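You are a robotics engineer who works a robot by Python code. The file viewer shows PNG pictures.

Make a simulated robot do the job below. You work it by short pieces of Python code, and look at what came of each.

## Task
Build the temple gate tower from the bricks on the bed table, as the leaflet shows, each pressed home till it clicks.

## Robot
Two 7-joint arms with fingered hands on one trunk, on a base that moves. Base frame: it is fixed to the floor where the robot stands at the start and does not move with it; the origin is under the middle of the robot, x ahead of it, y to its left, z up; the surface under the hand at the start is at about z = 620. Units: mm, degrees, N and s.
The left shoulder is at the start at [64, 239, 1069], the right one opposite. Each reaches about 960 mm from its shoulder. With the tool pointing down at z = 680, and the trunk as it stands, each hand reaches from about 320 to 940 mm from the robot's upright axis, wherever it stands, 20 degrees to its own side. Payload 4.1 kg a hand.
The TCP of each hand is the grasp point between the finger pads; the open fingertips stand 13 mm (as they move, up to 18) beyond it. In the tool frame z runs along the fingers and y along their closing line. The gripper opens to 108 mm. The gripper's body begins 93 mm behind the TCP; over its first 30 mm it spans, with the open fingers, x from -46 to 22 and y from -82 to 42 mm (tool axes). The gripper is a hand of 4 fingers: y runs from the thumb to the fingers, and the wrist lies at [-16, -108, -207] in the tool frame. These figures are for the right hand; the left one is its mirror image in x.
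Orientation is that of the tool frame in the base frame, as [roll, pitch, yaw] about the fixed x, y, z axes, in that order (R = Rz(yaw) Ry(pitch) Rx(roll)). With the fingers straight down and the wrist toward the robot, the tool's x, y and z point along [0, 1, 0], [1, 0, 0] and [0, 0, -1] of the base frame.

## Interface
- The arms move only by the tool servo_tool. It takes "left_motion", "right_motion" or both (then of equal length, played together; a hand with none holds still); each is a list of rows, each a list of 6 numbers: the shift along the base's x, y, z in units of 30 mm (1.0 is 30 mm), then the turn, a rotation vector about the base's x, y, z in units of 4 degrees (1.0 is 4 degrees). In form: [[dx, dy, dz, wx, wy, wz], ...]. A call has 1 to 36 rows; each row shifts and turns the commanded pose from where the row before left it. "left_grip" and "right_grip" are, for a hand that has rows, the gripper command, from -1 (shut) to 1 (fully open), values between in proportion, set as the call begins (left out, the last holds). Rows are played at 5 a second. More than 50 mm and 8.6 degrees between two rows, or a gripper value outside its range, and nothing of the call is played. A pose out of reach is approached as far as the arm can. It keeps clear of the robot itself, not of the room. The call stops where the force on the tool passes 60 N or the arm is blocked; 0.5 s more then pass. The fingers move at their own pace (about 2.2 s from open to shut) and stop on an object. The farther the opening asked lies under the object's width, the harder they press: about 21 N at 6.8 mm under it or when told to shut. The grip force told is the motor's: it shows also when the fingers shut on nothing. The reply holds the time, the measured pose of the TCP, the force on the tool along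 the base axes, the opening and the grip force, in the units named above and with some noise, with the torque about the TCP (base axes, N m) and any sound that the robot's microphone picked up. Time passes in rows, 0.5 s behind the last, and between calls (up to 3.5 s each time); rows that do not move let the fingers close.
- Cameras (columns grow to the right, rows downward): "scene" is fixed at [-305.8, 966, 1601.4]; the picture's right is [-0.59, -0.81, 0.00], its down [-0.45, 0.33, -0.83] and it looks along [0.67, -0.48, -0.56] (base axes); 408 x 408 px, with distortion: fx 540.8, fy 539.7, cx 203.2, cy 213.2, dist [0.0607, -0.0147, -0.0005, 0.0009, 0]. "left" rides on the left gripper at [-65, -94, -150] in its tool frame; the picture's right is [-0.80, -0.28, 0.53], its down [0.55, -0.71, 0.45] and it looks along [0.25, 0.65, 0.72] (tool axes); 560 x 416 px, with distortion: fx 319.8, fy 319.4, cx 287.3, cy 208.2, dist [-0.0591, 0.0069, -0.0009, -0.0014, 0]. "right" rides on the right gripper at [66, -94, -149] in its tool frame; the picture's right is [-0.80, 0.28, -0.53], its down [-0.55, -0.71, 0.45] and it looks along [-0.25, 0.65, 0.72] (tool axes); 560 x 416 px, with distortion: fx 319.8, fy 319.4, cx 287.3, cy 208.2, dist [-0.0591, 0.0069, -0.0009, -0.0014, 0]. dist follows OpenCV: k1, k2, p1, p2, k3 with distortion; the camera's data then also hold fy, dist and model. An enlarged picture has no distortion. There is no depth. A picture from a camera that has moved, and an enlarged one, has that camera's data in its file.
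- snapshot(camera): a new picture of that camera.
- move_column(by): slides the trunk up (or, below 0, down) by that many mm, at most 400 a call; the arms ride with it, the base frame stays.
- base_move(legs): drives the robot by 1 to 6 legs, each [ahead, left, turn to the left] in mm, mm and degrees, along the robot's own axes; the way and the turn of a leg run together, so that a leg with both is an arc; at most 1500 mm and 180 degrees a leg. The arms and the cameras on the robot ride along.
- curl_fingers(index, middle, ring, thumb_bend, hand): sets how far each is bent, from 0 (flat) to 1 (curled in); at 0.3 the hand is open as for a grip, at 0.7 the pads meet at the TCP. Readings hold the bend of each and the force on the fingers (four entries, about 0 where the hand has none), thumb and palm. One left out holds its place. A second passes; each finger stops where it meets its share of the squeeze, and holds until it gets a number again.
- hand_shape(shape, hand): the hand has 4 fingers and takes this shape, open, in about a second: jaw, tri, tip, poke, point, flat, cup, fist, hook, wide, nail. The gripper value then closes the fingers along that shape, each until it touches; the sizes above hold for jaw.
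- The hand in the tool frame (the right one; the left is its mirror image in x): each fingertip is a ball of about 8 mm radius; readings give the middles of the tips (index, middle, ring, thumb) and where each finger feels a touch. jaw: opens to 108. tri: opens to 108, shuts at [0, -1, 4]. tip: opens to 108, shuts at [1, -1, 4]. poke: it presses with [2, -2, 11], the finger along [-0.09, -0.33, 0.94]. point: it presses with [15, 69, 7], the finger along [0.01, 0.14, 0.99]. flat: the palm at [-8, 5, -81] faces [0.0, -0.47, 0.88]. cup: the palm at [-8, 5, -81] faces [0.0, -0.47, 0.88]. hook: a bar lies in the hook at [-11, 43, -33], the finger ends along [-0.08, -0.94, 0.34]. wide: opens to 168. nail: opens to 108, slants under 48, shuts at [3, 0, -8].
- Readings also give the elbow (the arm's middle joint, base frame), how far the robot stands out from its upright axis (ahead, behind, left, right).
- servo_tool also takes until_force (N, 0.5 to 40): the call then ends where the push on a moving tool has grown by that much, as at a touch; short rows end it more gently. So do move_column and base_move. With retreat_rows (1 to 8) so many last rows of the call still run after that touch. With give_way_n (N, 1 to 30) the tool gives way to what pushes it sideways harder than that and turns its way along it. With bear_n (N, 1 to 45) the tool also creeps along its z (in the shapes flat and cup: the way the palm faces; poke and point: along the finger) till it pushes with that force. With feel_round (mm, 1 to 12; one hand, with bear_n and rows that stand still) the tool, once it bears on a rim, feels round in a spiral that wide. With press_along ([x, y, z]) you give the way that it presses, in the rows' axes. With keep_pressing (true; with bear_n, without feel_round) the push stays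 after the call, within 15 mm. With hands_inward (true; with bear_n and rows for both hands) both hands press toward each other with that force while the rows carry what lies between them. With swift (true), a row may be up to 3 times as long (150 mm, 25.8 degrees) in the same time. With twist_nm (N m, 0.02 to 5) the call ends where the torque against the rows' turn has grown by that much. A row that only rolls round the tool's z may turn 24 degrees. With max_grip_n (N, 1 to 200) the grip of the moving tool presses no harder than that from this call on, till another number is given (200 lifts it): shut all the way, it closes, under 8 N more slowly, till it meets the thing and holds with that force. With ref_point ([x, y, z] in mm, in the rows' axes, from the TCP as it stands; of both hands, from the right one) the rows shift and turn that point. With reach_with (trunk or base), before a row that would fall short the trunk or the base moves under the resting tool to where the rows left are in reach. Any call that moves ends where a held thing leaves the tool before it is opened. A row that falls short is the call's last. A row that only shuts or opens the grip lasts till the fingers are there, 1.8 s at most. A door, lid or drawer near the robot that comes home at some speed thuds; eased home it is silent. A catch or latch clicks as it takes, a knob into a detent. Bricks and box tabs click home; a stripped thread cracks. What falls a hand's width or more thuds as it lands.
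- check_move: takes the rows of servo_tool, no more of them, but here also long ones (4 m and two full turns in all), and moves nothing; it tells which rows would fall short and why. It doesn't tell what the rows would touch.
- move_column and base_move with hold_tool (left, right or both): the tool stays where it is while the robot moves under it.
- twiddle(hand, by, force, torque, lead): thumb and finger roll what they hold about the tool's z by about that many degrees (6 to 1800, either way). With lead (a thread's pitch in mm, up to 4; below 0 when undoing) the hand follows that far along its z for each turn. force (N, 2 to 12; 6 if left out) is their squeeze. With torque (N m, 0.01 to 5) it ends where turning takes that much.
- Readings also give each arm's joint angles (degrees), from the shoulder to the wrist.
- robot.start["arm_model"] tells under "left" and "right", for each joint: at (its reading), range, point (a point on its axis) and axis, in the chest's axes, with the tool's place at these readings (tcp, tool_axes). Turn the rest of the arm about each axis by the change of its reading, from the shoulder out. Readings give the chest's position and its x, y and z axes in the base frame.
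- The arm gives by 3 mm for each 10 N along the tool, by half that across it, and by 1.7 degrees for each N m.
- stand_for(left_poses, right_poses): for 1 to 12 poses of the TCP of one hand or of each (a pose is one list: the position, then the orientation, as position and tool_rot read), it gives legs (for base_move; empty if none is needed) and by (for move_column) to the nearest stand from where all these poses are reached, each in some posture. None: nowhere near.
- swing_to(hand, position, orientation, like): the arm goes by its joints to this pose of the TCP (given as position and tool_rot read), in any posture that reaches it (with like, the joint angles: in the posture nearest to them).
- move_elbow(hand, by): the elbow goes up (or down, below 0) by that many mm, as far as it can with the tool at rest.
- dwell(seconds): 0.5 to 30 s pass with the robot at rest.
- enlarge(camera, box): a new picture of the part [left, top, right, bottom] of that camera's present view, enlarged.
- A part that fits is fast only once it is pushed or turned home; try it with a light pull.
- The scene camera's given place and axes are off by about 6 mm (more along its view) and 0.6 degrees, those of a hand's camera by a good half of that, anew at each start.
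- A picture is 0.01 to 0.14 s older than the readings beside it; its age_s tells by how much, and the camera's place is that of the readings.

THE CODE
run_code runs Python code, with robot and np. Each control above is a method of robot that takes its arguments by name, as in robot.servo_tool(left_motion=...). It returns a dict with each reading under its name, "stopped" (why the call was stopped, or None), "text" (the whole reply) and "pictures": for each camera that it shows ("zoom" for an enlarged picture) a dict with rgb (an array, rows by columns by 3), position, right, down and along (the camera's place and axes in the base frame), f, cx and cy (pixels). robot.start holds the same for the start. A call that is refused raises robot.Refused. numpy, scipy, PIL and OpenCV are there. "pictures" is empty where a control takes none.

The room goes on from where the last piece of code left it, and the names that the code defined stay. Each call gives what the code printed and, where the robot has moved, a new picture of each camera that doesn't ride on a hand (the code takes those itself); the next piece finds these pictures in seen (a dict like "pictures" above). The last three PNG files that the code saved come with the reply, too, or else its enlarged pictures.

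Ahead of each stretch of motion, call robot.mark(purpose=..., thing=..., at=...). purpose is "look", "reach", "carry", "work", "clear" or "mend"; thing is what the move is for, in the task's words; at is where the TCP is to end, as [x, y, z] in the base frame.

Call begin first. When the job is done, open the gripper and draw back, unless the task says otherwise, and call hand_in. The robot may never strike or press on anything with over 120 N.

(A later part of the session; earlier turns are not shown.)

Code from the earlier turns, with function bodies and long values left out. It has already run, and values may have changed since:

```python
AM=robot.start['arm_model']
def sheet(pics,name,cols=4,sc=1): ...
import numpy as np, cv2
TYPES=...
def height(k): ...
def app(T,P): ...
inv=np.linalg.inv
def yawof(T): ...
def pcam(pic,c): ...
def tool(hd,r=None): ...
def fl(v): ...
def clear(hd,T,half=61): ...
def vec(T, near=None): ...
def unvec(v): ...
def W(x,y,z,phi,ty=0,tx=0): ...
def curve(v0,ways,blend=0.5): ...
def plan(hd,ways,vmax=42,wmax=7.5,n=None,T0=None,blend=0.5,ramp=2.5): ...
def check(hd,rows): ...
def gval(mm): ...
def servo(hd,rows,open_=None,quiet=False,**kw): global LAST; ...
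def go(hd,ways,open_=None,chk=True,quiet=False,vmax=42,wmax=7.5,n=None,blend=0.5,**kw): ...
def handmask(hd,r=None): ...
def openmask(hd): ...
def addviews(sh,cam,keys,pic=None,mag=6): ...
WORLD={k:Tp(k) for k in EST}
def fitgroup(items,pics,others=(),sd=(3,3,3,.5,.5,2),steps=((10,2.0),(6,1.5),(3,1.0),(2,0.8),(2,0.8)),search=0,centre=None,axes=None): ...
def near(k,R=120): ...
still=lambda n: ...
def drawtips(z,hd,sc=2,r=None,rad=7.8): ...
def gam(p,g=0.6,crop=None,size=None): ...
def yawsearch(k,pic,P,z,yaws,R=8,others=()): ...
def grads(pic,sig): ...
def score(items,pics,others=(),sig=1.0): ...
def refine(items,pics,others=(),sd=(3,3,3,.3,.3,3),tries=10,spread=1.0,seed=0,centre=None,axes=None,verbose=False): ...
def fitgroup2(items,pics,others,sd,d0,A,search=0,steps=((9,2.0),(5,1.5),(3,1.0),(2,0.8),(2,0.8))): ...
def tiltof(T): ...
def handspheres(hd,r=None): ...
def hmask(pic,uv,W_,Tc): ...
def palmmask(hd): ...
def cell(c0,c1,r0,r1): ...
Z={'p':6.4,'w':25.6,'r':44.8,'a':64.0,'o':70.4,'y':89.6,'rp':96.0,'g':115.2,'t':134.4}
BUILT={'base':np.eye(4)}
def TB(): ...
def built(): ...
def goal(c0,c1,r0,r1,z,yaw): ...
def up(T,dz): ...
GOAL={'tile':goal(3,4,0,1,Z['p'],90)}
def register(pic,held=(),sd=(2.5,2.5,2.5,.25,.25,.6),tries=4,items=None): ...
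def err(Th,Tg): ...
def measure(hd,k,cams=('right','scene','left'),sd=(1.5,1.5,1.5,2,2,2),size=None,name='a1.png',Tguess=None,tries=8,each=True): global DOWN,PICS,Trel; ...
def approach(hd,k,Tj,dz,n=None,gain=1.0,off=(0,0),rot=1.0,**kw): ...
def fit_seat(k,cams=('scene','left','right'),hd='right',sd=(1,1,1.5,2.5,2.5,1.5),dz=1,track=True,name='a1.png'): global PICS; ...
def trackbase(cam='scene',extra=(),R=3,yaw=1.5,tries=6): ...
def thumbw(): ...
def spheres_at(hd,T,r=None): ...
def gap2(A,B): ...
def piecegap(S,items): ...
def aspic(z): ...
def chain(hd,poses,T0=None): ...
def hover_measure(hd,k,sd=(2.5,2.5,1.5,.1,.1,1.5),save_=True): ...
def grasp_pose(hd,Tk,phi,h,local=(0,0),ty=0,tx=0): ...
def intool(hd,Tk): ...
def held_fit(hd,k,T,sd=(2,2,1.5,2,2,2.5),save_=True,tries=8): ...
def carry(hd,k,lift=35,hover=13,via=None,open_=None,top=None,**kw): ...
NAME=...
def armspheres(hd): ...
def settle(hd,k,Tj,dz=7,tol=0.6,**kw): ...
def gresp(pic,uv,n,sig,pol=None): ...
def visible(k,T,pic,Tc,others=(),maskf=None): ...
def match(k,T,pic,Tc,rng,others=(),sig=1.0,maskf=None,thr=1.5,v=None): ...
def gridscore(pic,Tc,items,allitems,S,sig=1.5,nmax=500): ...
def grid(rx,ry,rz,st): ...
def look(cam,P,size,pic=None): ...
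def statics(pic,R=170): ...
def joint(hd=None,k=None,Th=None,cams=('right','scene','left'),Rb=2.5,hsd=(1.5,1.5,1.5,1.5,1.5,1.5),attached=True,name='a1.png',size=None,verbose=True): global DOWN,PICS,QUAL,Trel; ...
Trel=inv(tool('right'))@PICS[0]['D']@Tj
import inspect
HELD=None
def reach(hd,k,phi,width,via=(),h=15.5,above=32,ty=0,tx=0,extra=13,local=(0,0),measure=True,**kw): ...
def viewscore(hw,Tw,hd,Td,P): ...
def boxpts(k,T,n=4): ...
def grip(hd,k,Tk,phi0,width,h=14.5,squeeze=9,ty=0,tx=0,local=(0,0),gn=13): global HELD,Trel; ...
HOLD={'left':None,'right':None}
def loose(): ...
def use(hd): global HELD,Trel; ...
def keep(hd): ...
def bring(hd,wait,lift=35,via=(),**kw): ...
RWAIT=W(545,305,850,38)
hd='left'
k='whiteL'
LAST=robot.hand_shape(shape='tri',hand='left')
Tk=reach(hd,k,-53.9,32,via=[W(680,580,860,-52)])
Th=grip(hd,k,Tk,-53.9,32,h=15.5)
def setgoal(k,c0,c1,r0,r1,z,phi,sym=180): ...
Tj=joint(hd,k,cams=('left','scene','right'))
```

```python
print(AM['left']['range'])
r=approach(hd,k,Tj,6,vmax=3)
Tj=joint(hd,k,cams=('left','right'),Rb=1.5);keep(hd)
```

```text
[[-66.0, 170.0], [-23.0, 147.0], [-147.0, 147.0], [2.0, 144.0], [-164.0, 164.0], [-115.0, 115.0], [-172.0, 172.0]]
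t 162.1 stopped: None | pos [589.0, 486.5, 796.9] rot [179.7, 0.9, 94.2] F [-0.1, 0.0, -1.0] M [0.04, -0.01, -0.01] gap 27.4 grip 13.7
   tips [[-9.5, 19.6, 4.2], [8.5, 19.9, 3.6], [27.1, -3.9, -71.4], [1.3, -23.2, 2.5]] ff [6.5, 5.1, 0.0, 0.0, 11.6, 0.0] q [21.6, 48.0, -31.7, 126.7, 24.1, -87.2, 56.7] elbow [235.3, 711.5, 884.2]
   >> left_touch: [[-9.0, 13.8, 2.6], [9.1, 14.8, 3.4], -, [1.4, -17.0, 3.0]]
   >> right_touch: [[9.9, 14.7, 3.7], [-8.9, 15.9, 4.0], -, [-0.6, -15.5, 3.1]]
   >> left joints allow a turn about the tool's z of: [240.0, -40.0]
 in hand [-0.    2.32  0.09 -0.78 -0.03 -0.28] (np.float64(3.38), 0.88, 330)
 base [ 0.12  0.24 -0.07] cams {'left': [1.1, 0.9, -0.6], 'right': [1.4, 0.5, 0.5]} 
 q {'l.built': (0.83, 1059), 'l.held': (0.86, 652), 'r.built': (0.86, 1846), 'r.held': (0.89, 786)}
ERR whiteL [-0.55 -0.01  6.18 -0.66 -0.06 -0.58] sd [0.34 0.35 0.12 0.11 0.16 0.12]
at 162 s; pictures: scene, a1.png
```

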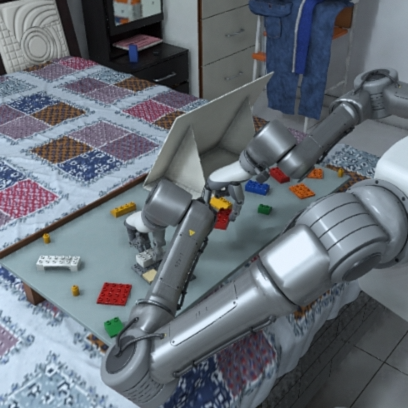

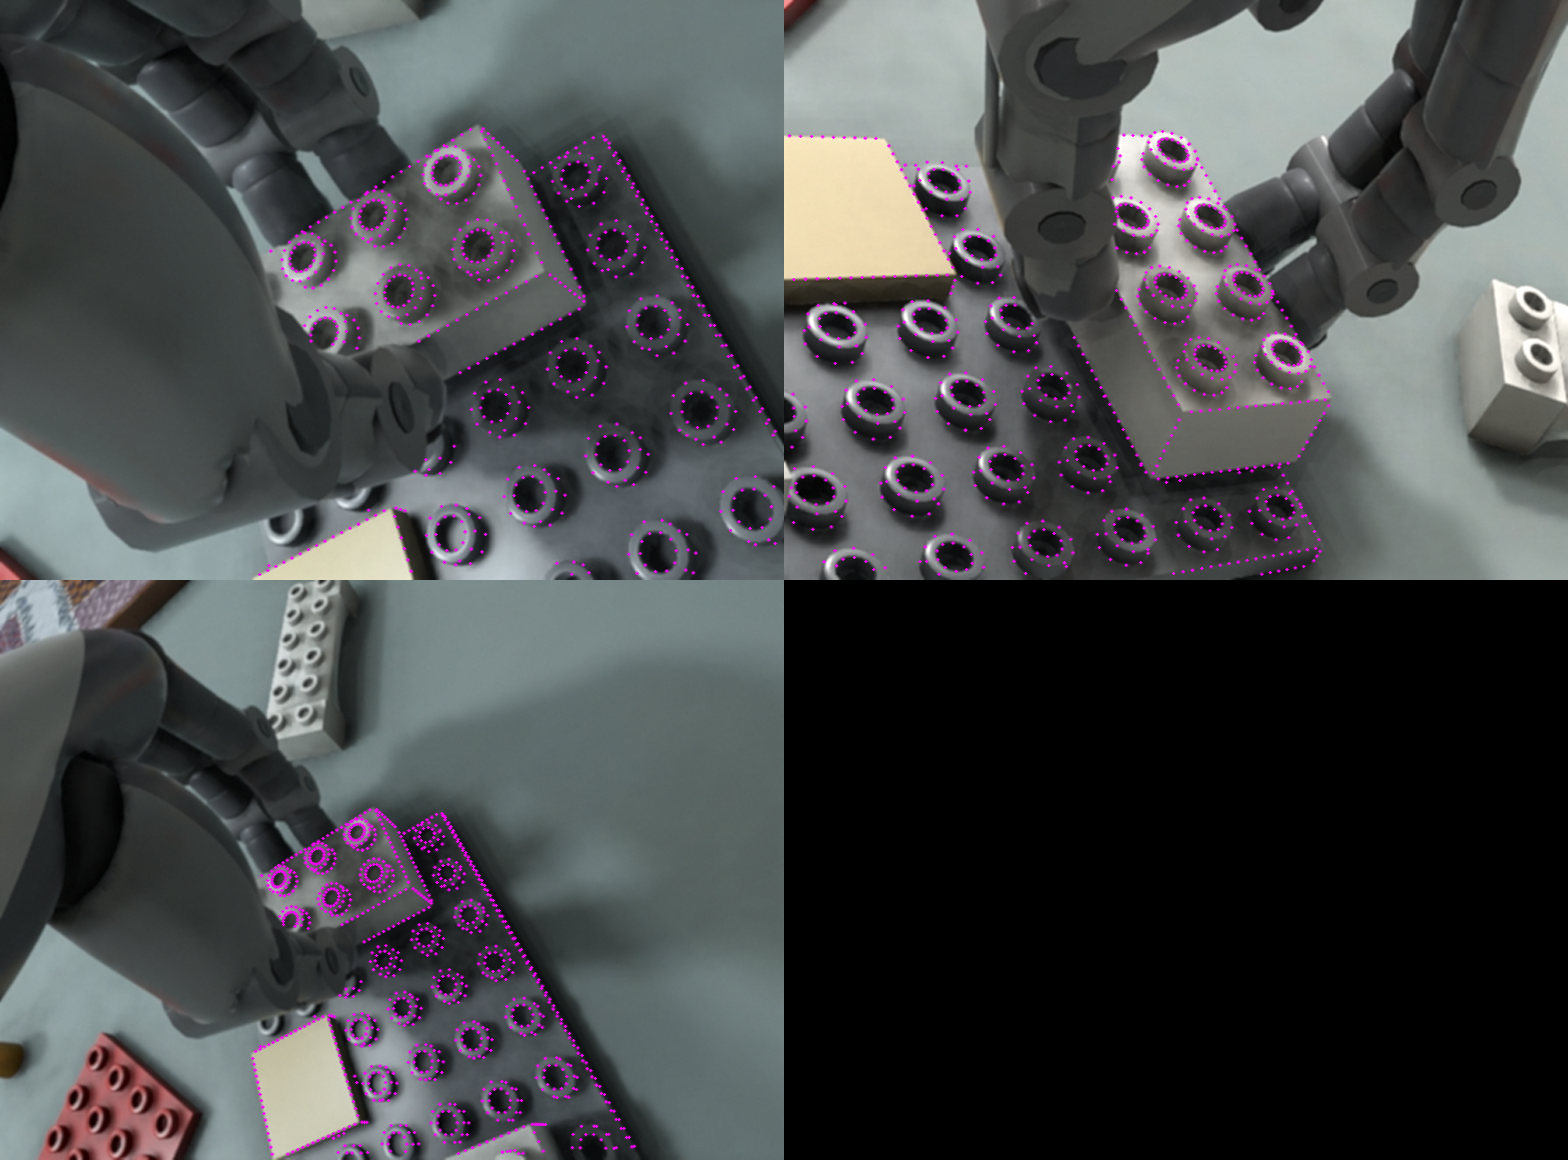

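```python
r=approach(hd,k,Tj,2.3,vmax=1.5,rot=0.6,until_force=4)
Tj=joint(hd,k,cams=('left','right'),Rb=1.5);keep(hd)
```

```text
t 163.8 stopped: None | pos [590.3, 487.6, 794.4] rot [179.8, 0.3, 94.8] F [-1.0, -0.3, 2.6] M [0.01, 0.03, 0.03] gap 27.5 grip 13.0
   tips [[-10.6, 19.0, 3.8], [8.5, 19.9, 3.6], [27.1, -3.9, -71.4], [1.3, -23.2, 2.5]] ff [6.6, 4.9, 0.0, 0.0, 12.1, 0.1] q [21.8, 47.7, -32.2, 126.2, 23.4, -87.7, 56.9] elbow [238.7, 712.8, 887.9]
   >> left_touch: [[-9.2, 14.5, 4.1], [9.4, 15.2, 4.0], -, [1.4, -17.0, 2.8]]
   >> right_touch: [[10.3, 15.3, 4.3], [-9.3, 14.6, 3.3], -, [-1.2, -16.2, 3.1]]
   >> left joints allow a turn about the tool's z of: [240.0, -40.0]
 in hand [ 0.13  0.54  0.36 -0.08 -0.11 -0.05] (np.float64(3.42), 0.89, 330)
 base [ 0.1   1.01 -0.01] cams {'left': [0.5, 0.2, -1.2], 'right': [1.5, 0.8, 0.5]} 
 q {'l.built': (0.84, 1036), 'l.held': (0.87, 654), 'r.built': (0.86, 1828), 'r.held': (0.91, 774)}
ERR whiteL [ 0.08  0.02  3.47 -0.23  0.06 -0.04] sd [0.33 0.34 0.13 0.12 0.16 0.12]
at 164 s; pictures: scene, a1.png
```

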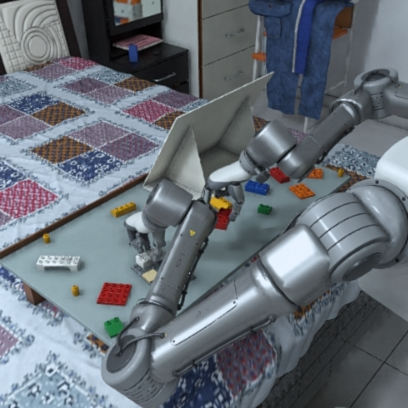

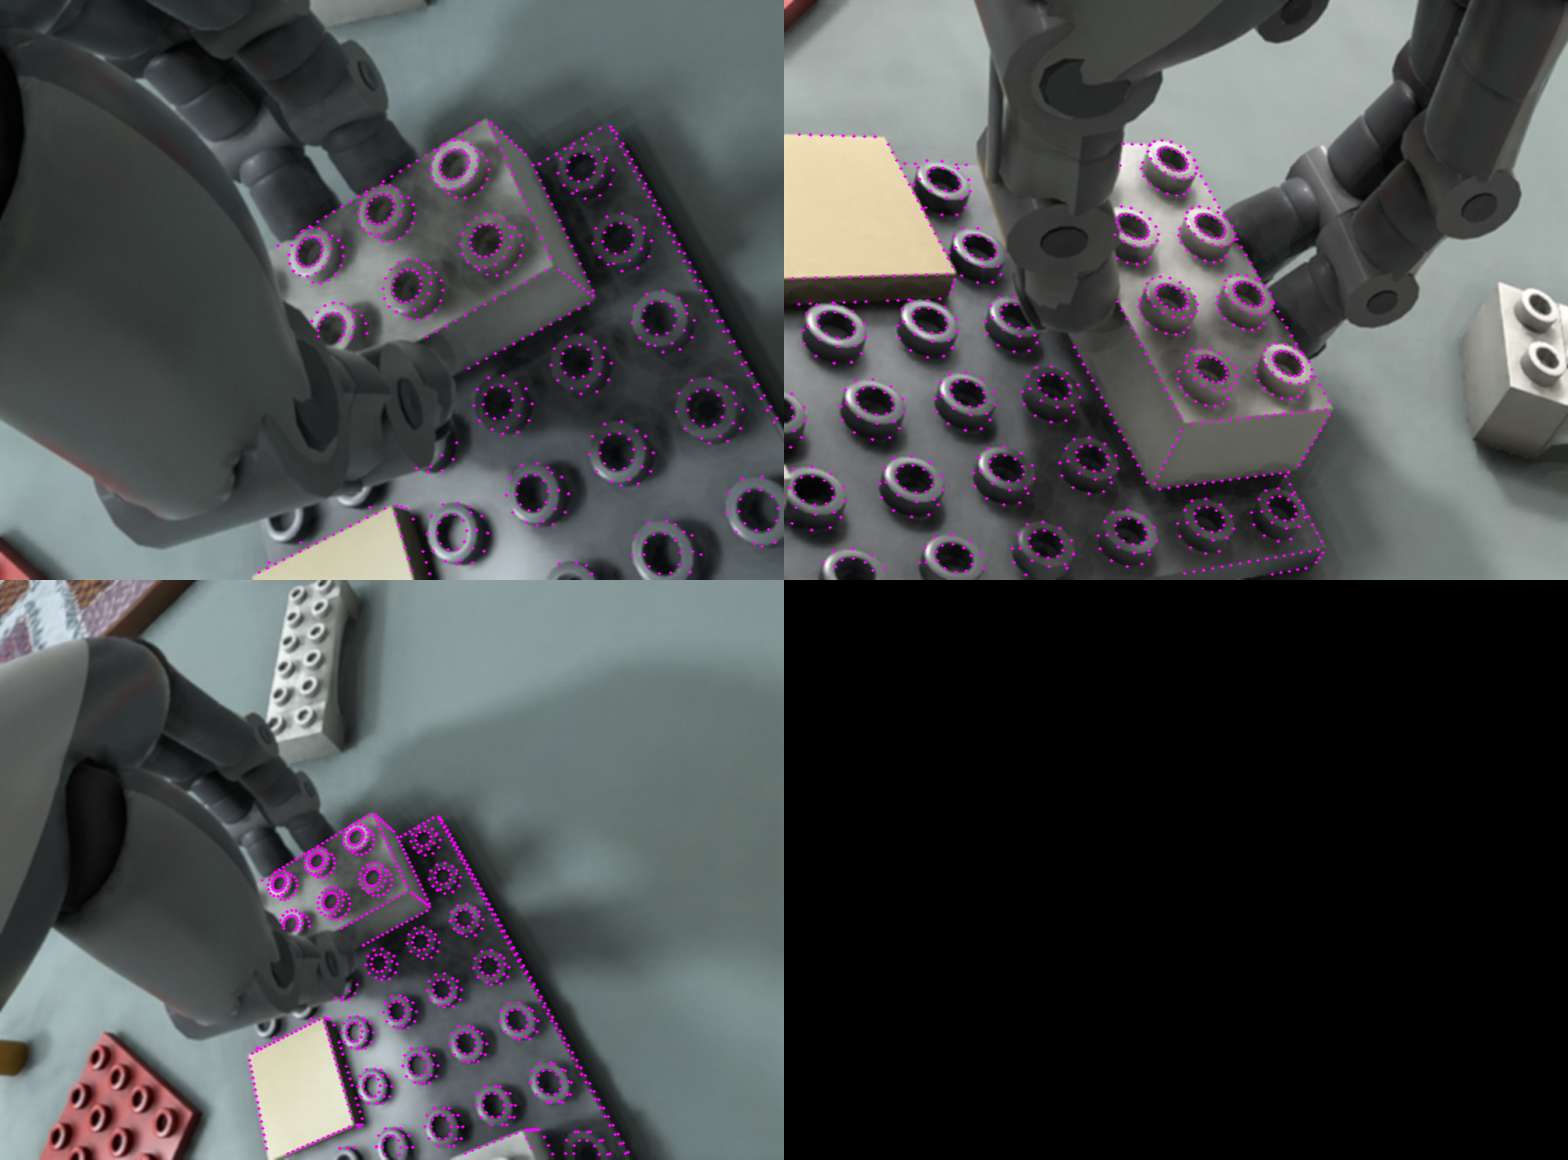

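```python
def release(hd,k,Tj,open_,over=None,top=None,wait=2):
    """open, and rise till the tips clear the studs; over = shift in the base frame on the way up"""
    global HELD
    z0=tool(hd)[2,3];d=Tj[2,3]+(height(k)+4.3 if top is None else top)+16-z0
    robot.mark(purpose='work',thing=NAME[k],at=fl(tool(hd)[:3,3]+[0,0,d-6]))
    o=np.zeros(2) if over is None else np.array(over)
    rows=still(wait)+[fl([o[0]*g/30,o[1]*g/30,d*f/30,0,0,0]) for f,g in ((0.2,0),(0.35,0),(0.3,0.4),(0.15,0.6))]
    r=servo(hd,rows,open_=open_,quiet=True);HOLD[hd]=None;HELD=None;WORLD[k]=Tj;print(' up',r[hd+'_position'],r[hd+'_ft_force'],r['stopped'])
def press(hd,k,open_,F=22,n=8):
    r=servo(hd,still(n),open_=open_,bear_n=F,press_along=[0,0,-1]);return 'click' in r['text']
def views(k,size=110,dz=14):
    P=app(TB()@GOAL[k],[0,0,dz]);sheet([p for p in (look(c,P,size) for c in ('right','left','scene')) if p is not None],'a1.png',3)
release(hd,k,Tj,42)
BUILT[k]=GOAL[k]
Tk=joint(hd,k,Th=Tj,attached=False,cams=('left','right'),Rb=1.5,name=None);e=err(Tk,TB()@GOAL[k]);print(intool(hd,Tk))
if np.abs(e[:2]).max()<0.5 and e[2]<4: print('click:',press(hd,k,6))
views(k)
```

```text
up [590.2, 488.9, 814.9] [0.7, 1.0, -0.3] None
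 base [ 0.02 -0.04  0.05] cams {'left': [0.4, 0.2, -1.0], 'right': [1.6, 0.7, 0.5]} 
 q {'l.built': (0.83, 1082), 'l.held': (0.88, 758), 'r.built': (0.88, 1919), 'r.held': (0.88, 834)}
ERR whiteL [ 0.06  0.04  3.47 -0.09  0.05 -0.02] sd [0.33 0.35 0.12 0.11 0.16 0.12]
[-0.42 -1.18 39.88]
t 169.2 stopped: None | pos [590.8, 488.3, 806.7] rot [178.8, 0.4, 94.7] F [-0.2, 1.2, 21.7] M [0.02, -0.07, -0.03] gap 5.9 grip 0.1
   tips [[-9.0, 9.9, 3.9], [8.6, 9.3, 3.3], [27.4, -7.0, -60.2], [-1.4, -11.0, 2.8]] ff [6.8, 9.2, 0.1, 0.0, 6.2, 0.1] q [22.5, 48.1, -31.9, 127.0, 23.7, -88.1, 57.3] elbow [242.3, 711.0, 891.4]
   >> left_mean force: [1.93, -0.02, 15.72]
   >> left_touch: [[-7.4, 11.7, 13.2], [12.2, 7.1, 12.1], -, [-3.3, -14.2, 11.5]]
   >> right_mean force: [0.09, 0.03, -0.16]
   >> right_touch: [[8.5, 15.1, 3.8], [-9.2, 15.1, 2.8], -, [-1.0, -17.1, 2.8]]
   >> left joints allow a turn about the tool's z of: [240.0, -40.0]
click: False
at 169 s; pictures: scene, a1.png
```

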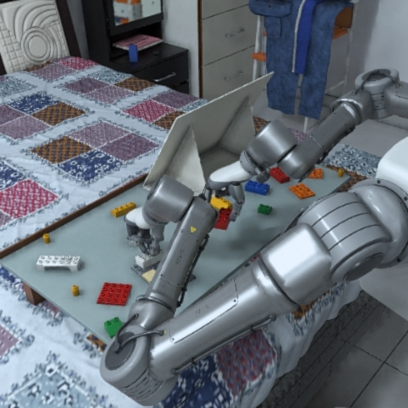

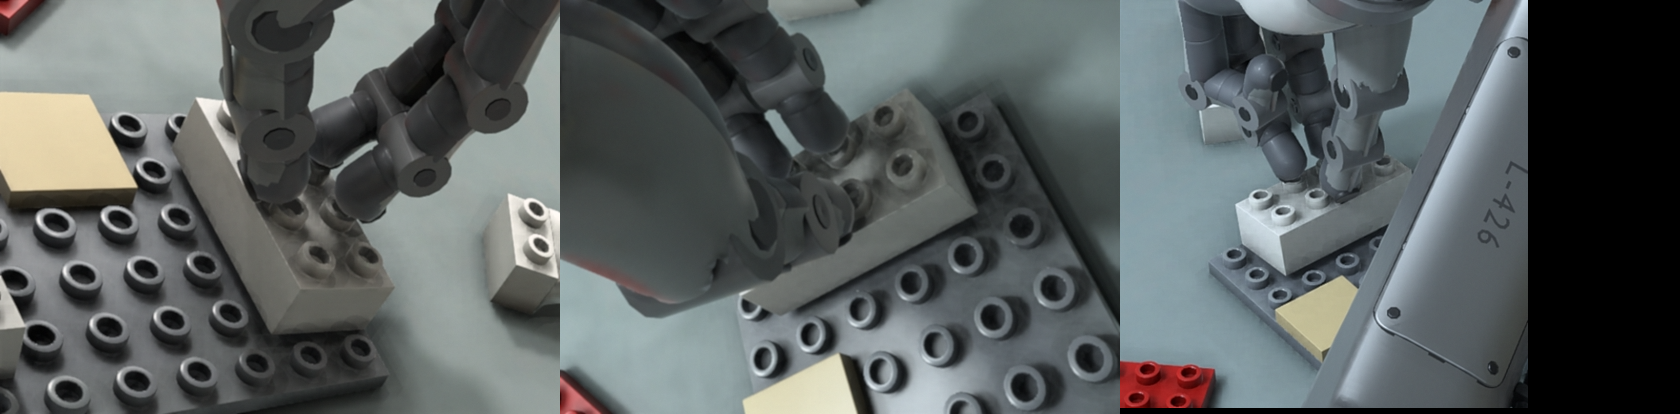

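```python
Tk=joint(hd,k,Th=up(TB()@GOAL[k],1),attached=False,cams=('left','right'),Rb=2.5)
```

```text
base [ 0.1  -0.02 -0.  ] cams {'left': [0.8, 0.1, -0.2], 'right': [1.1, 0.7, 0.0]} 
 q {'l.built': (0.84, 1166), 'l.held': (0.77, 434), 'r.built': (0.88, 1930), 'r.held': (0.79, 526)}
ERR whiteL [-0.17  0.05  1.81 -0.13  6.56  0.01] sd [0.33 0.34 0.13 0.11 0.15 0.11]
at 169 s; pictures: a1.png
```

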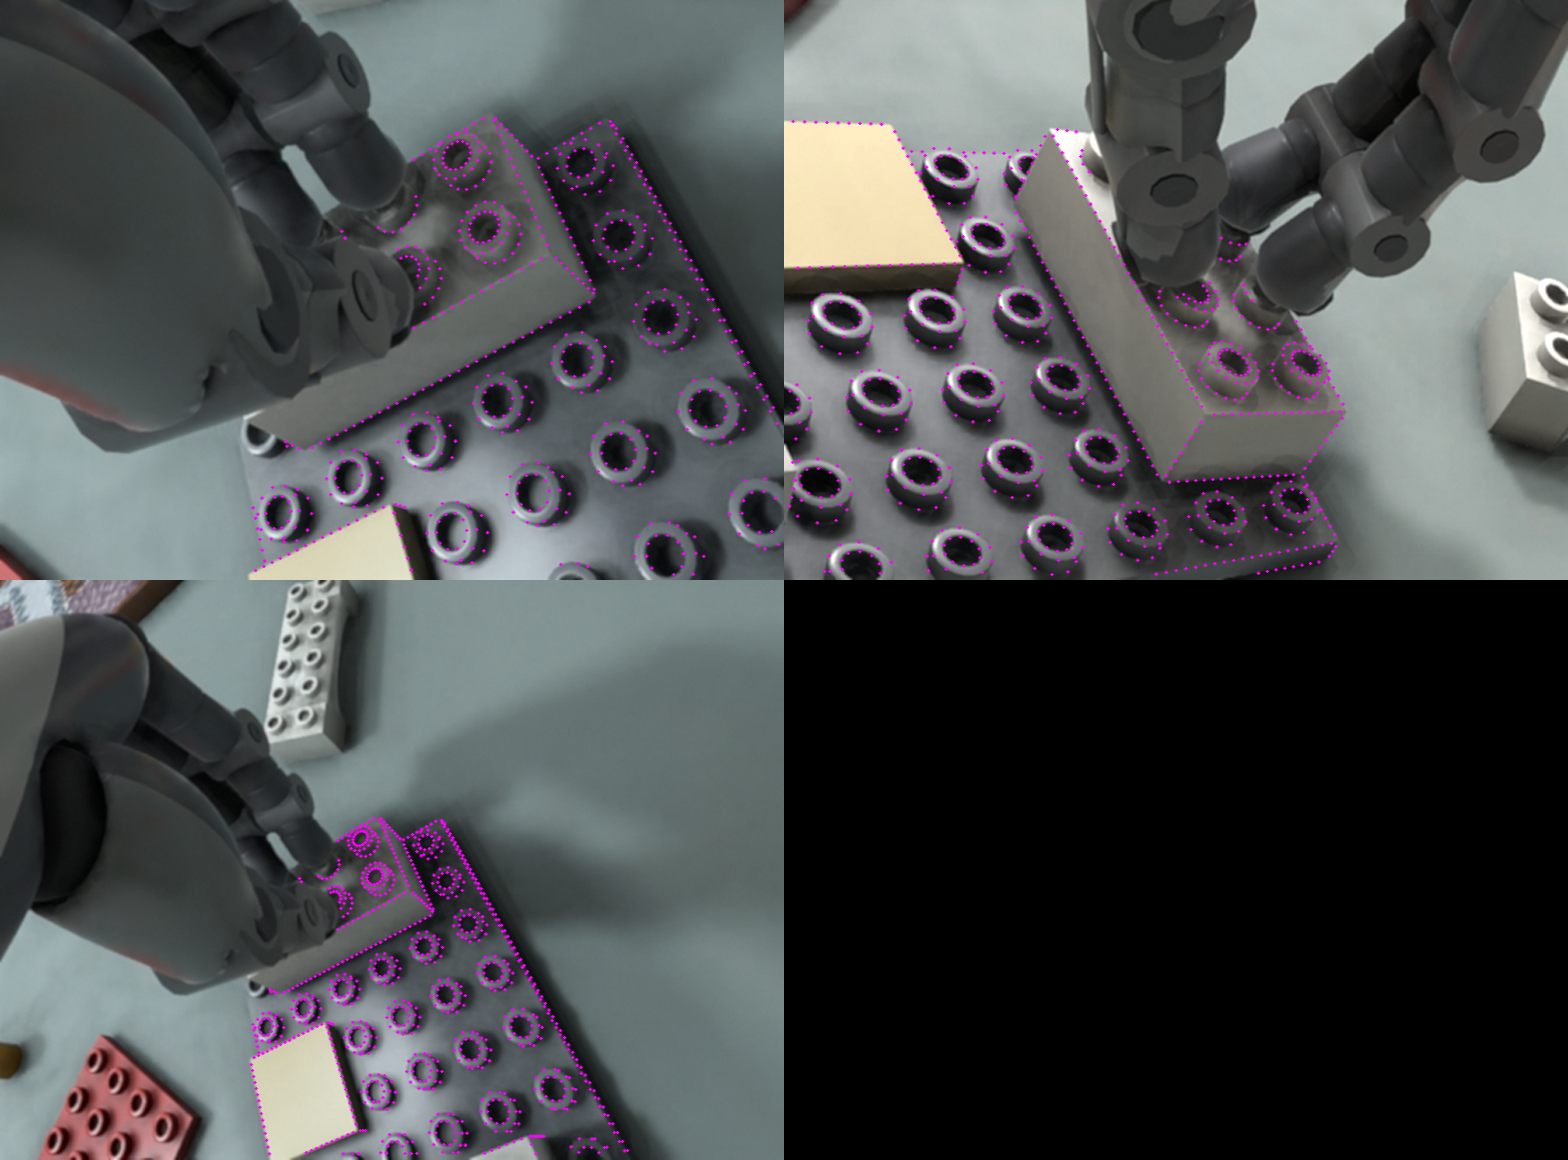

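```python
uu=TB()[:3,0]
robot.mark(purpose='work',thing=NAME[k],at=fl(tool(hd)[:3,3]-15*uu))
rows=[fl(np.r_[(np.array([0,0,a])-b*uu)/30,0,0,0]) for a,b in ((5,0),(7,0),(3,6),(0,9))]
r=servo(hd,rows,quiet=True);print(r[hd+'_position'],r[hd+'_ft_force'],intool(hd,Tk))
print('click:',press(hd,k,None,F=22,n=7))
Tk=joint(hd,k,Th=up(TB()@GOAL[k],0.5),attached=False,cams=('left','right'),Rb=2.5)
```

```text
[575.1, 486.6, 808.9] [-0.9, -0.3, 0.2] [ 0.72 13.81 35.63]
t 172.5 stopped: None | pos [576.0, 486.3, 806.0] rot [178.6, 0.5, 94.6] F [-1.9, 0.6, 22.6] M [0.03, -0.14, 0.0] gap 5.4 grip 0.2
   tips [[-8.9, 7.8, 3.7], [9.1, 9.8, 3.7], [27.4, -7.0, -60.2], [0.3, -11.7, 2.7]] ff [14.8, 7.1, 0.0, 0.0, 0.0, 0.0] q [20.4, 48.5, -31.6, 129.5, 22.6, -88.6, 57.9] elbow [232.8, 714.5, 886.5]
   >> left_mean force: [0.43, 0.82, 16.33]
   >> left_touch: [[-7.3, 8.6, 12.2], [11.1, 7.9, 11.6], -, -]
   >> right_mean force: [0.02, -0.19, -0.14]
   >> right_touch: [[10.1, 15.6, 4.5], [-9.2, 15.5, 2.7], -, [-2.1, -17.1, 2.8]]
   >> left joints allow a turn about the tool's z of: [250.0, -40.0]
   >> heard: click
click: True
 base [ 0.02 -0.23  0.16] cams {'left': [-0.0, 0.5, 0.4], 'right': [1.2, 0.5, -0.1]} 
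 q {'l.built': (0.37, 1311), 'l.held': (0.39, 384), 'r.built': (0.86, 1914), 'r.held': (0.74, 474)}
ERR whiteL [-1.23 -0.69  0.93 -0.13  0.62  0.47] sd [0.36 0.37 0.14 0.13 0.17 0.15]
at 173 s; pictures: scene, a1.png
```

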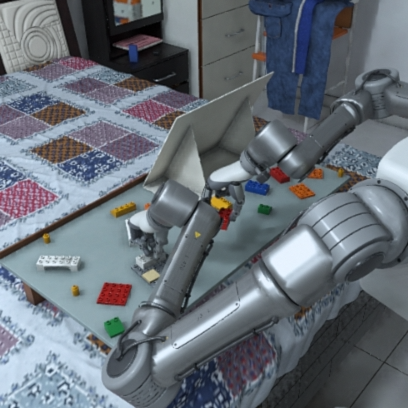

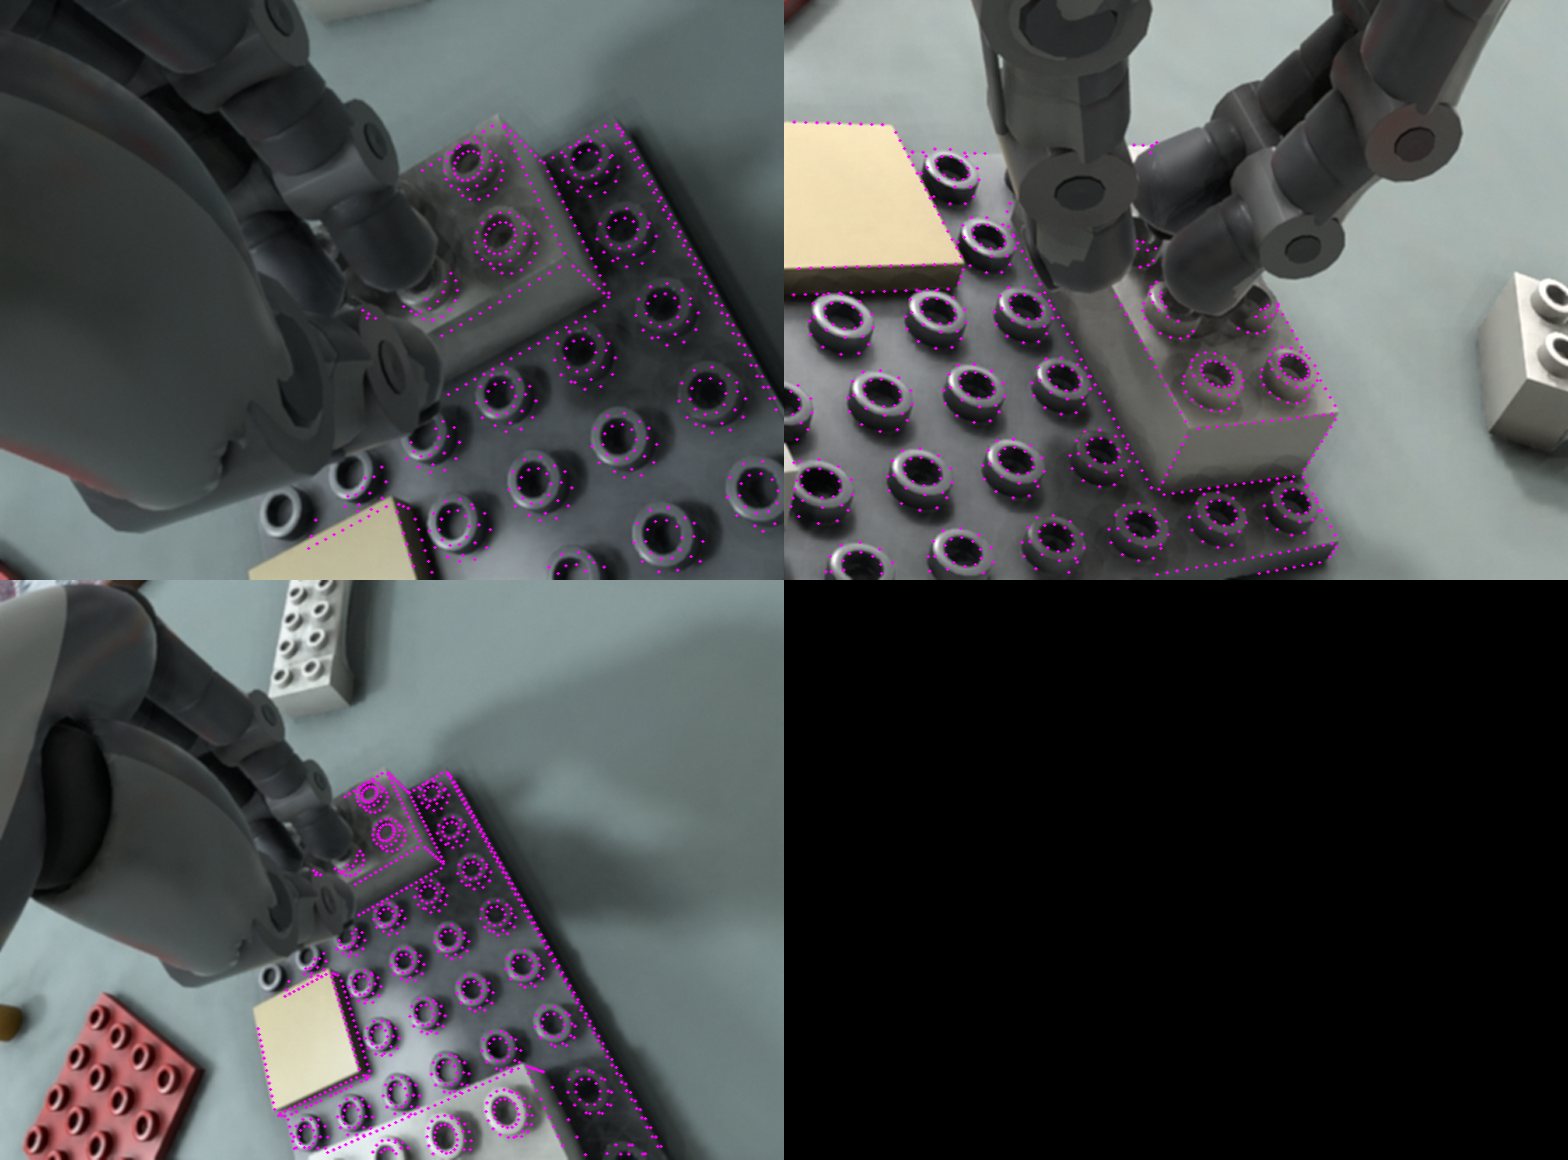

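```python
src=inspect.getsource(joint)
src=src.replace("    # 2. the working hand with its piece\n","""    for c in cams:
        if c!='scene' and (c!=hd or not attached):
            S,H,allI=state();Gd=grid(3.5,3.5,3.5,0.7);sc=-0.25*(Gd**2).sum(1)
            for p in pics:
                if p['cam']==c: sc=sc+gridscore(p,TC(p),S+st,allI,-Gd)
            U[c][:3]+=Gd[sc.argmax()]
    # 2. the working hand with its piece
""").replace("prior(c,U[c] if c==hd and attached else np.r_[REG[c],0,0,0]","prior(c,U[c].copy() if c!='scene' else np.r_[REG[c],0,0,0]")
JSRC=src;exec(src)
Tk=joint(hd,k,Th=up(TB()@GOAL[k],0.3),attached=False,cams=('left','right'),Rb=1.5,name=None)
k='archA';v=vec(tool(hd))
Tk=reach(hd,k,-39.2,32,via=[v+[0,0,45,0,0,0],W(660,600,850,-20)])
```

```text
base [ 0.09  0.25 -0.2 ] cams {'left': [-0.7, 1.2, -0.8], 'right': [1.2, 0.6, 0.1]} 
 q {'l.built': (0.83, 1337), 'l.held': (0.75, 356), 'r.built': (0.86, 1904), 'r.held': (0.78, 456)}
ERR whiteL [-0.07  0.16  0.06  0.18  0.05  0.23] sd [0.35 0.36 0.13 0.13 0.16 0.14]
gaps: other hand 72 fingers (np.float64(5.8), 'whiteL') rows 10
t 175.0 stopped: None | pos [707.8, 668.8, 804.7] rot [-178.9, -0.1, 50.8] F [0.2, 0.2, 0.9] M [-0.01, 0.0, 0.03] gap 44.7 grip 0.0
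   tips [[-9.2, 29.8, 3.8], [9.6, 31.3, 5.0], [27.4, -7.0, -60.2], [3.3, -29.7, 3.3]] ff [0.0, 0.0, 0.0, 0.0, 0.0, 0.0] q [36.4, 59.1, -23.9, 82.2, 80.4, -66.5, -25.3] elbow [291.2, 746.2, 990.6]
   >> right_touch: [[10.4, 14.8, 4.2], [-9.5, 15.0, 3.3], -, [-1.2, -17.5, 3.1]]
   >> left joints allow a turn about the tool's z of: [50.0, -130.0]
  archA seen [ 1.06  0.03  1.37 -0.02 -0.02 -0.04] (np.float64(3.13), 0.84, 480)
 in tool [ 1.81  3.76 38.13]
at 175 s; pictures: scene, a1.png
```

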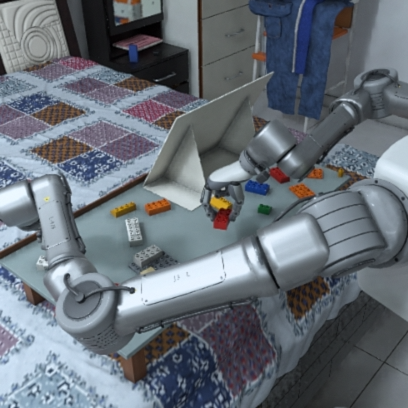

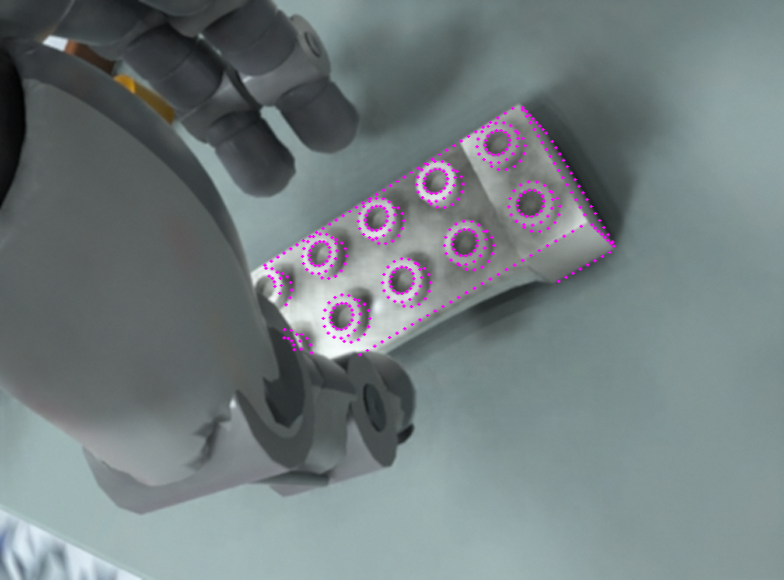

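```python
ps=[look('left',app(Tk,[0,0,12]),90),look('right',app(WORLD['archB'],[0,0,12]),110),look('right',app(Tk,[0,0,12]),110),look('scene',app(WORLD['archB'],[0,0,12]),110)]
import cv2
out=[]
for p,T in zip(ps,[Tk,WORLD['archB'],Tk,WORLD['archB']]):
    if p is None: continue
    im=cv2.resize(p['rgb'].copy(),None,fx=1.5,fy=1.5,interpolation=cv2.INTER_CUBIC)
    Cl=app(inv(T),[p['Tc'][:3,3]])[0];sy=np.sign(Cl[1])*15.9
    for z_,col in ((19.2,(255,0,255)),(15,(255,0,0)),(10,(0,160,0)),(0,(0,0,255))):
        uv=pcam(p,app(inv(p['Tc'])@T,[[x,sy,z_] for x in np.arange(-48,49,4)]))
        for a in uv: cv2.circle(im,(int(round((a[0]+.5)*1.5-.5)),int(round((a[1]+.5)*1.5-.5))),1,col,-1)
    out.append(im)
sheet(out,'a1.png',2)
```

```text
at 175 s; pictures: a1.png
```

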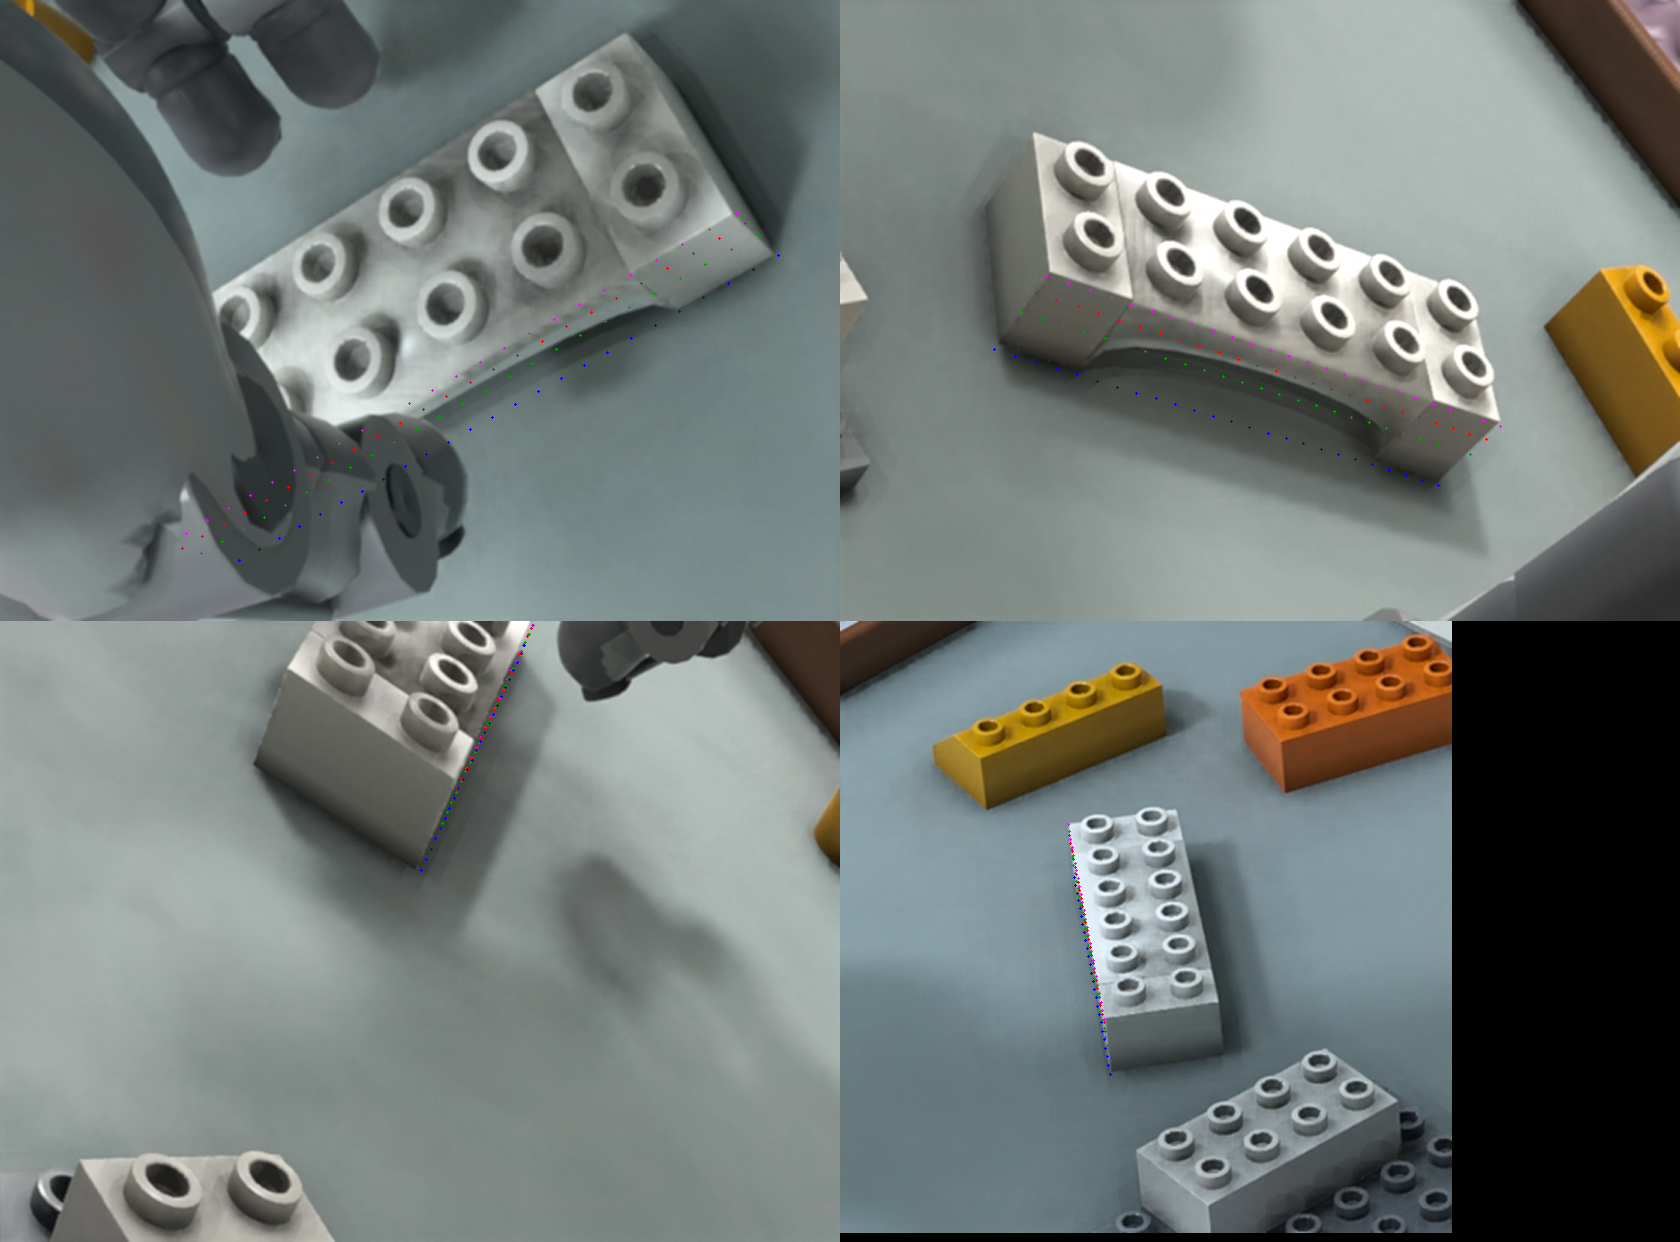

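```python
Th=grip(hd,k,Tk,-39.2,32,h=15.8)
GOAL['redL']=goal(6,7,1,4,Z['w'],0);GOAL['redR']=goal(0,1,1,4,Z['w'],0)
def bestwait(hw,cases,frm,to,xs,ys,zs,phs,ph0,n=6,gmin=50):
    res=[]
    for x in xs:
        for y in ys:
            for z in zs:
                for ph in phs:
                    Tw=unvec(W(x,y,z,ph));ss=[];gs=[]
                    for hd_,Td,P in cases:
                        s,d=viewscore(hw,Tw,hd_,Td,P);ss.append(s);gs.append(gap2(spheres_at(hw,Tw),spheres_at(hd_,Td)))
                    det=np.linalg.norm(Tw[:3,3]-frm)+np.linalg.norm(Tw[:3,3]-to)
                    if min(gs)>gmin: res.append((round(float(min(ss)-d/1500-det/1500-abs(ph-ph0)/400),2),[float(s) for s in ss],d,round(min(gs)),round(det),x,y,z,ph))
    [print('  ',a) for a in sorted(res,reverse=True)[:n]]
PP=lambda k_:np.vstack([boxpts(k_,TB()@GOAL[k_]),boxpts('base',TB())])
bestwait('left',[('right',unvec(W(493,480,815,4)),PP('redL')),('right',unvec(W(589,486,815,94)),PP('redR'))],[710,668,820],[541,499,870],range(480,721,40),range(600,761,30),(860,900,940),(-40,-55,-70,-87),-60)
```

```text
down [711.6, 666.6, 786.4] want [710.7 667.6 786. ]
t 178.3 stopped: None | pos [711.6, 666.7, 786.3] rot [-180.0, -0.1, 50.8] F [-0.1, -0.4, 0.7] M [0.03, -0.01, 0.01] gap 27.5 grip 13.1
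   tips [[-9.9, 20.9, 3.1], [8.1, 21.1, 3.6], [27.1, -7.5, -68.2], [0.4, -22.4, 3.7]] ff [4.9, 5.3, 0.1, 0.0, 10.2, 0.0] q [35.3, 57.7, -23.9, 80.8, 80.1, -64.4, -26.9] elbow [287.4, 738.5, 980.1]
   >> left_mean force: [0.14, -0.02, 0.06]
   >> left_touch: [[-10.3, 15.9, 4.1], [9.9, 15.8, 3.7], -, [1.2, -16.3, 2.2]]
   >> right_mean force: [0.1, 0.21, -0.26]
   >> right_touch: [[9.9, 14.3, 3.5], [-9.3, 14.8, 3.3], -, [-1.0, -16.9, 3.3]]
   >> left joints allow a turn about the tool's z of: [50.0, -140.0]
 held archA [-1.21 -0.69 -0.27  0.3  -0.11 -0.18] (np.float64(3.05), 0.83, 418) in tool [-0.23 -1.73 20.06]
   (0.39, [0.86, 0.83], 329, 60, 318, 560, 660, 860, -55)
   (0.38, [0.86, 0.86], 345, 72, 357, 520, 660, 860, -55)
   (0.35, [0.91, 0.86], 364, 100, 388, 520, 690, 860, -55)
   (0.35, [0.88, 0.86], 331, 74, 357, 520, 660, 860, -40)
   (0.35, [0.83, 0.84], 356, 53, 346, 520, 630, 900, -55)
   (0.33, [0.83, 0.8], 358, 64, 335, 560, 660, 900, -55)
at 178 s; pictures: scene, a1.png
```

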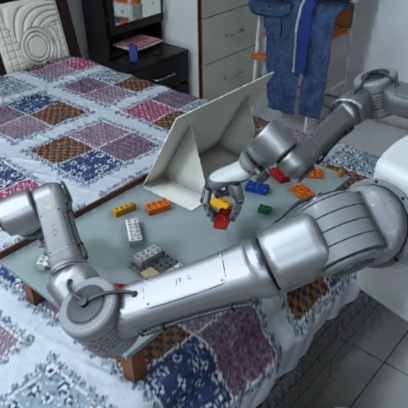

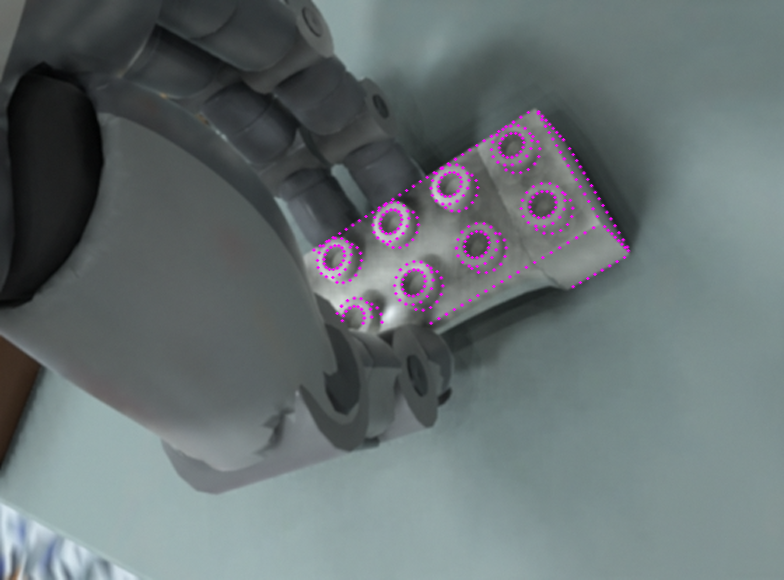

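```python
LWAIT=W(545,668,860,-53)
bring('left',LWAIT,quiet=True);print(LAST['left_position'],LAST['left_grip_force'],LAST['left_elbow'])
Th=held_fit('left','archA',tool('left')@HOLD['left'][1],save_=False);HOLD['left']=('archA',inv(tool('left'))@Th)
hd='right';use(hd);k=HELD
setgoal(k,6,7,1,4,Z['w'],3)
r=carry(hd,k,lift=0,hover=13)
Tj=joint(hd,k);keep(hd)
```

```text
gaps: other hand 262 fingers (np.float64(39.6), 'goldB') piece (np.float64(32.1), 'goldB')
[544.5, 667.4, 858.5] 12.9 [149.5, 815.1, 1040.5]
 held archA [-0.17 -1.18  1.83  0.19  0.37 -0.37] (np.float64(3.33), 0.86, 425) in tool [-1.08 -0.89 18.24]
goal redL hand heading 4.0 yaw 0
gaps: other hand 111 fingers (np.float64(13.7), 'whiteR') piece (np.float64(8.7), 'whiteR') stand 167
t 183.1 stopped: None | pos [493.8, 481.5, 822.6] rot [180.0, 0.3, 94.1] F [0.1, 0.4, 0.1] M [0.01, -0.02, -0.02] gap 27.7 grip 12.6
   tips [[9.9, 19.9, 3.8], [-9.1, 19.9, 4.7], [-27.5, -3.7, -70.9], [-0.1, -22.5, 2.7]] ff [5.1, 5.9, 0.0, 0.0, 11.1, 0.1] q [86.7, -2.7, -89.0, 95.4, 45.4, -92.2, 115.2] elbow [448.2, 122.0, 1074.7]
   >> left_touch: [[-9.6, 16.4, 4.4], [9.2, 16.2, 3.7], -, [1.2, -16.0, 3.0]]
   >> right_touch: [[10.5, 14.4, 5.1], [-9.3, 14.6, 4.2], -, [-0.7, -17.1, 2.8]]
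   >> right joints allow a turn about the tool's z of: [50.0, -80.0]
 in hand [-0.16 -0.79  3.16 -1.88  0.52  0.  ] (np.float64(2.49), 0.37, 322)
 base [4.23 1.62 2.58] cams {'right': [-2.6, 0.2, 2.0], 'scene': [0.0, -0.0, 0.1], 'left': [-5.1, 3.9, -1.1]} 
 q {'r.built': (0.22, 1229), 'r.held': (0.4, 626), 's.built': (0.33, 1119), 's.held': (0.79, 350), 'l.built': (0.87, 2044), 'l.held': (0.24, 886)}
ERR redL [-8.35  2.27 18.44 -0.39 -0.23 -1.92] sd [0.19 0.17 0.09 0.13 0.13 0.11]
at 183 s; pictures: scene, a1.png
```

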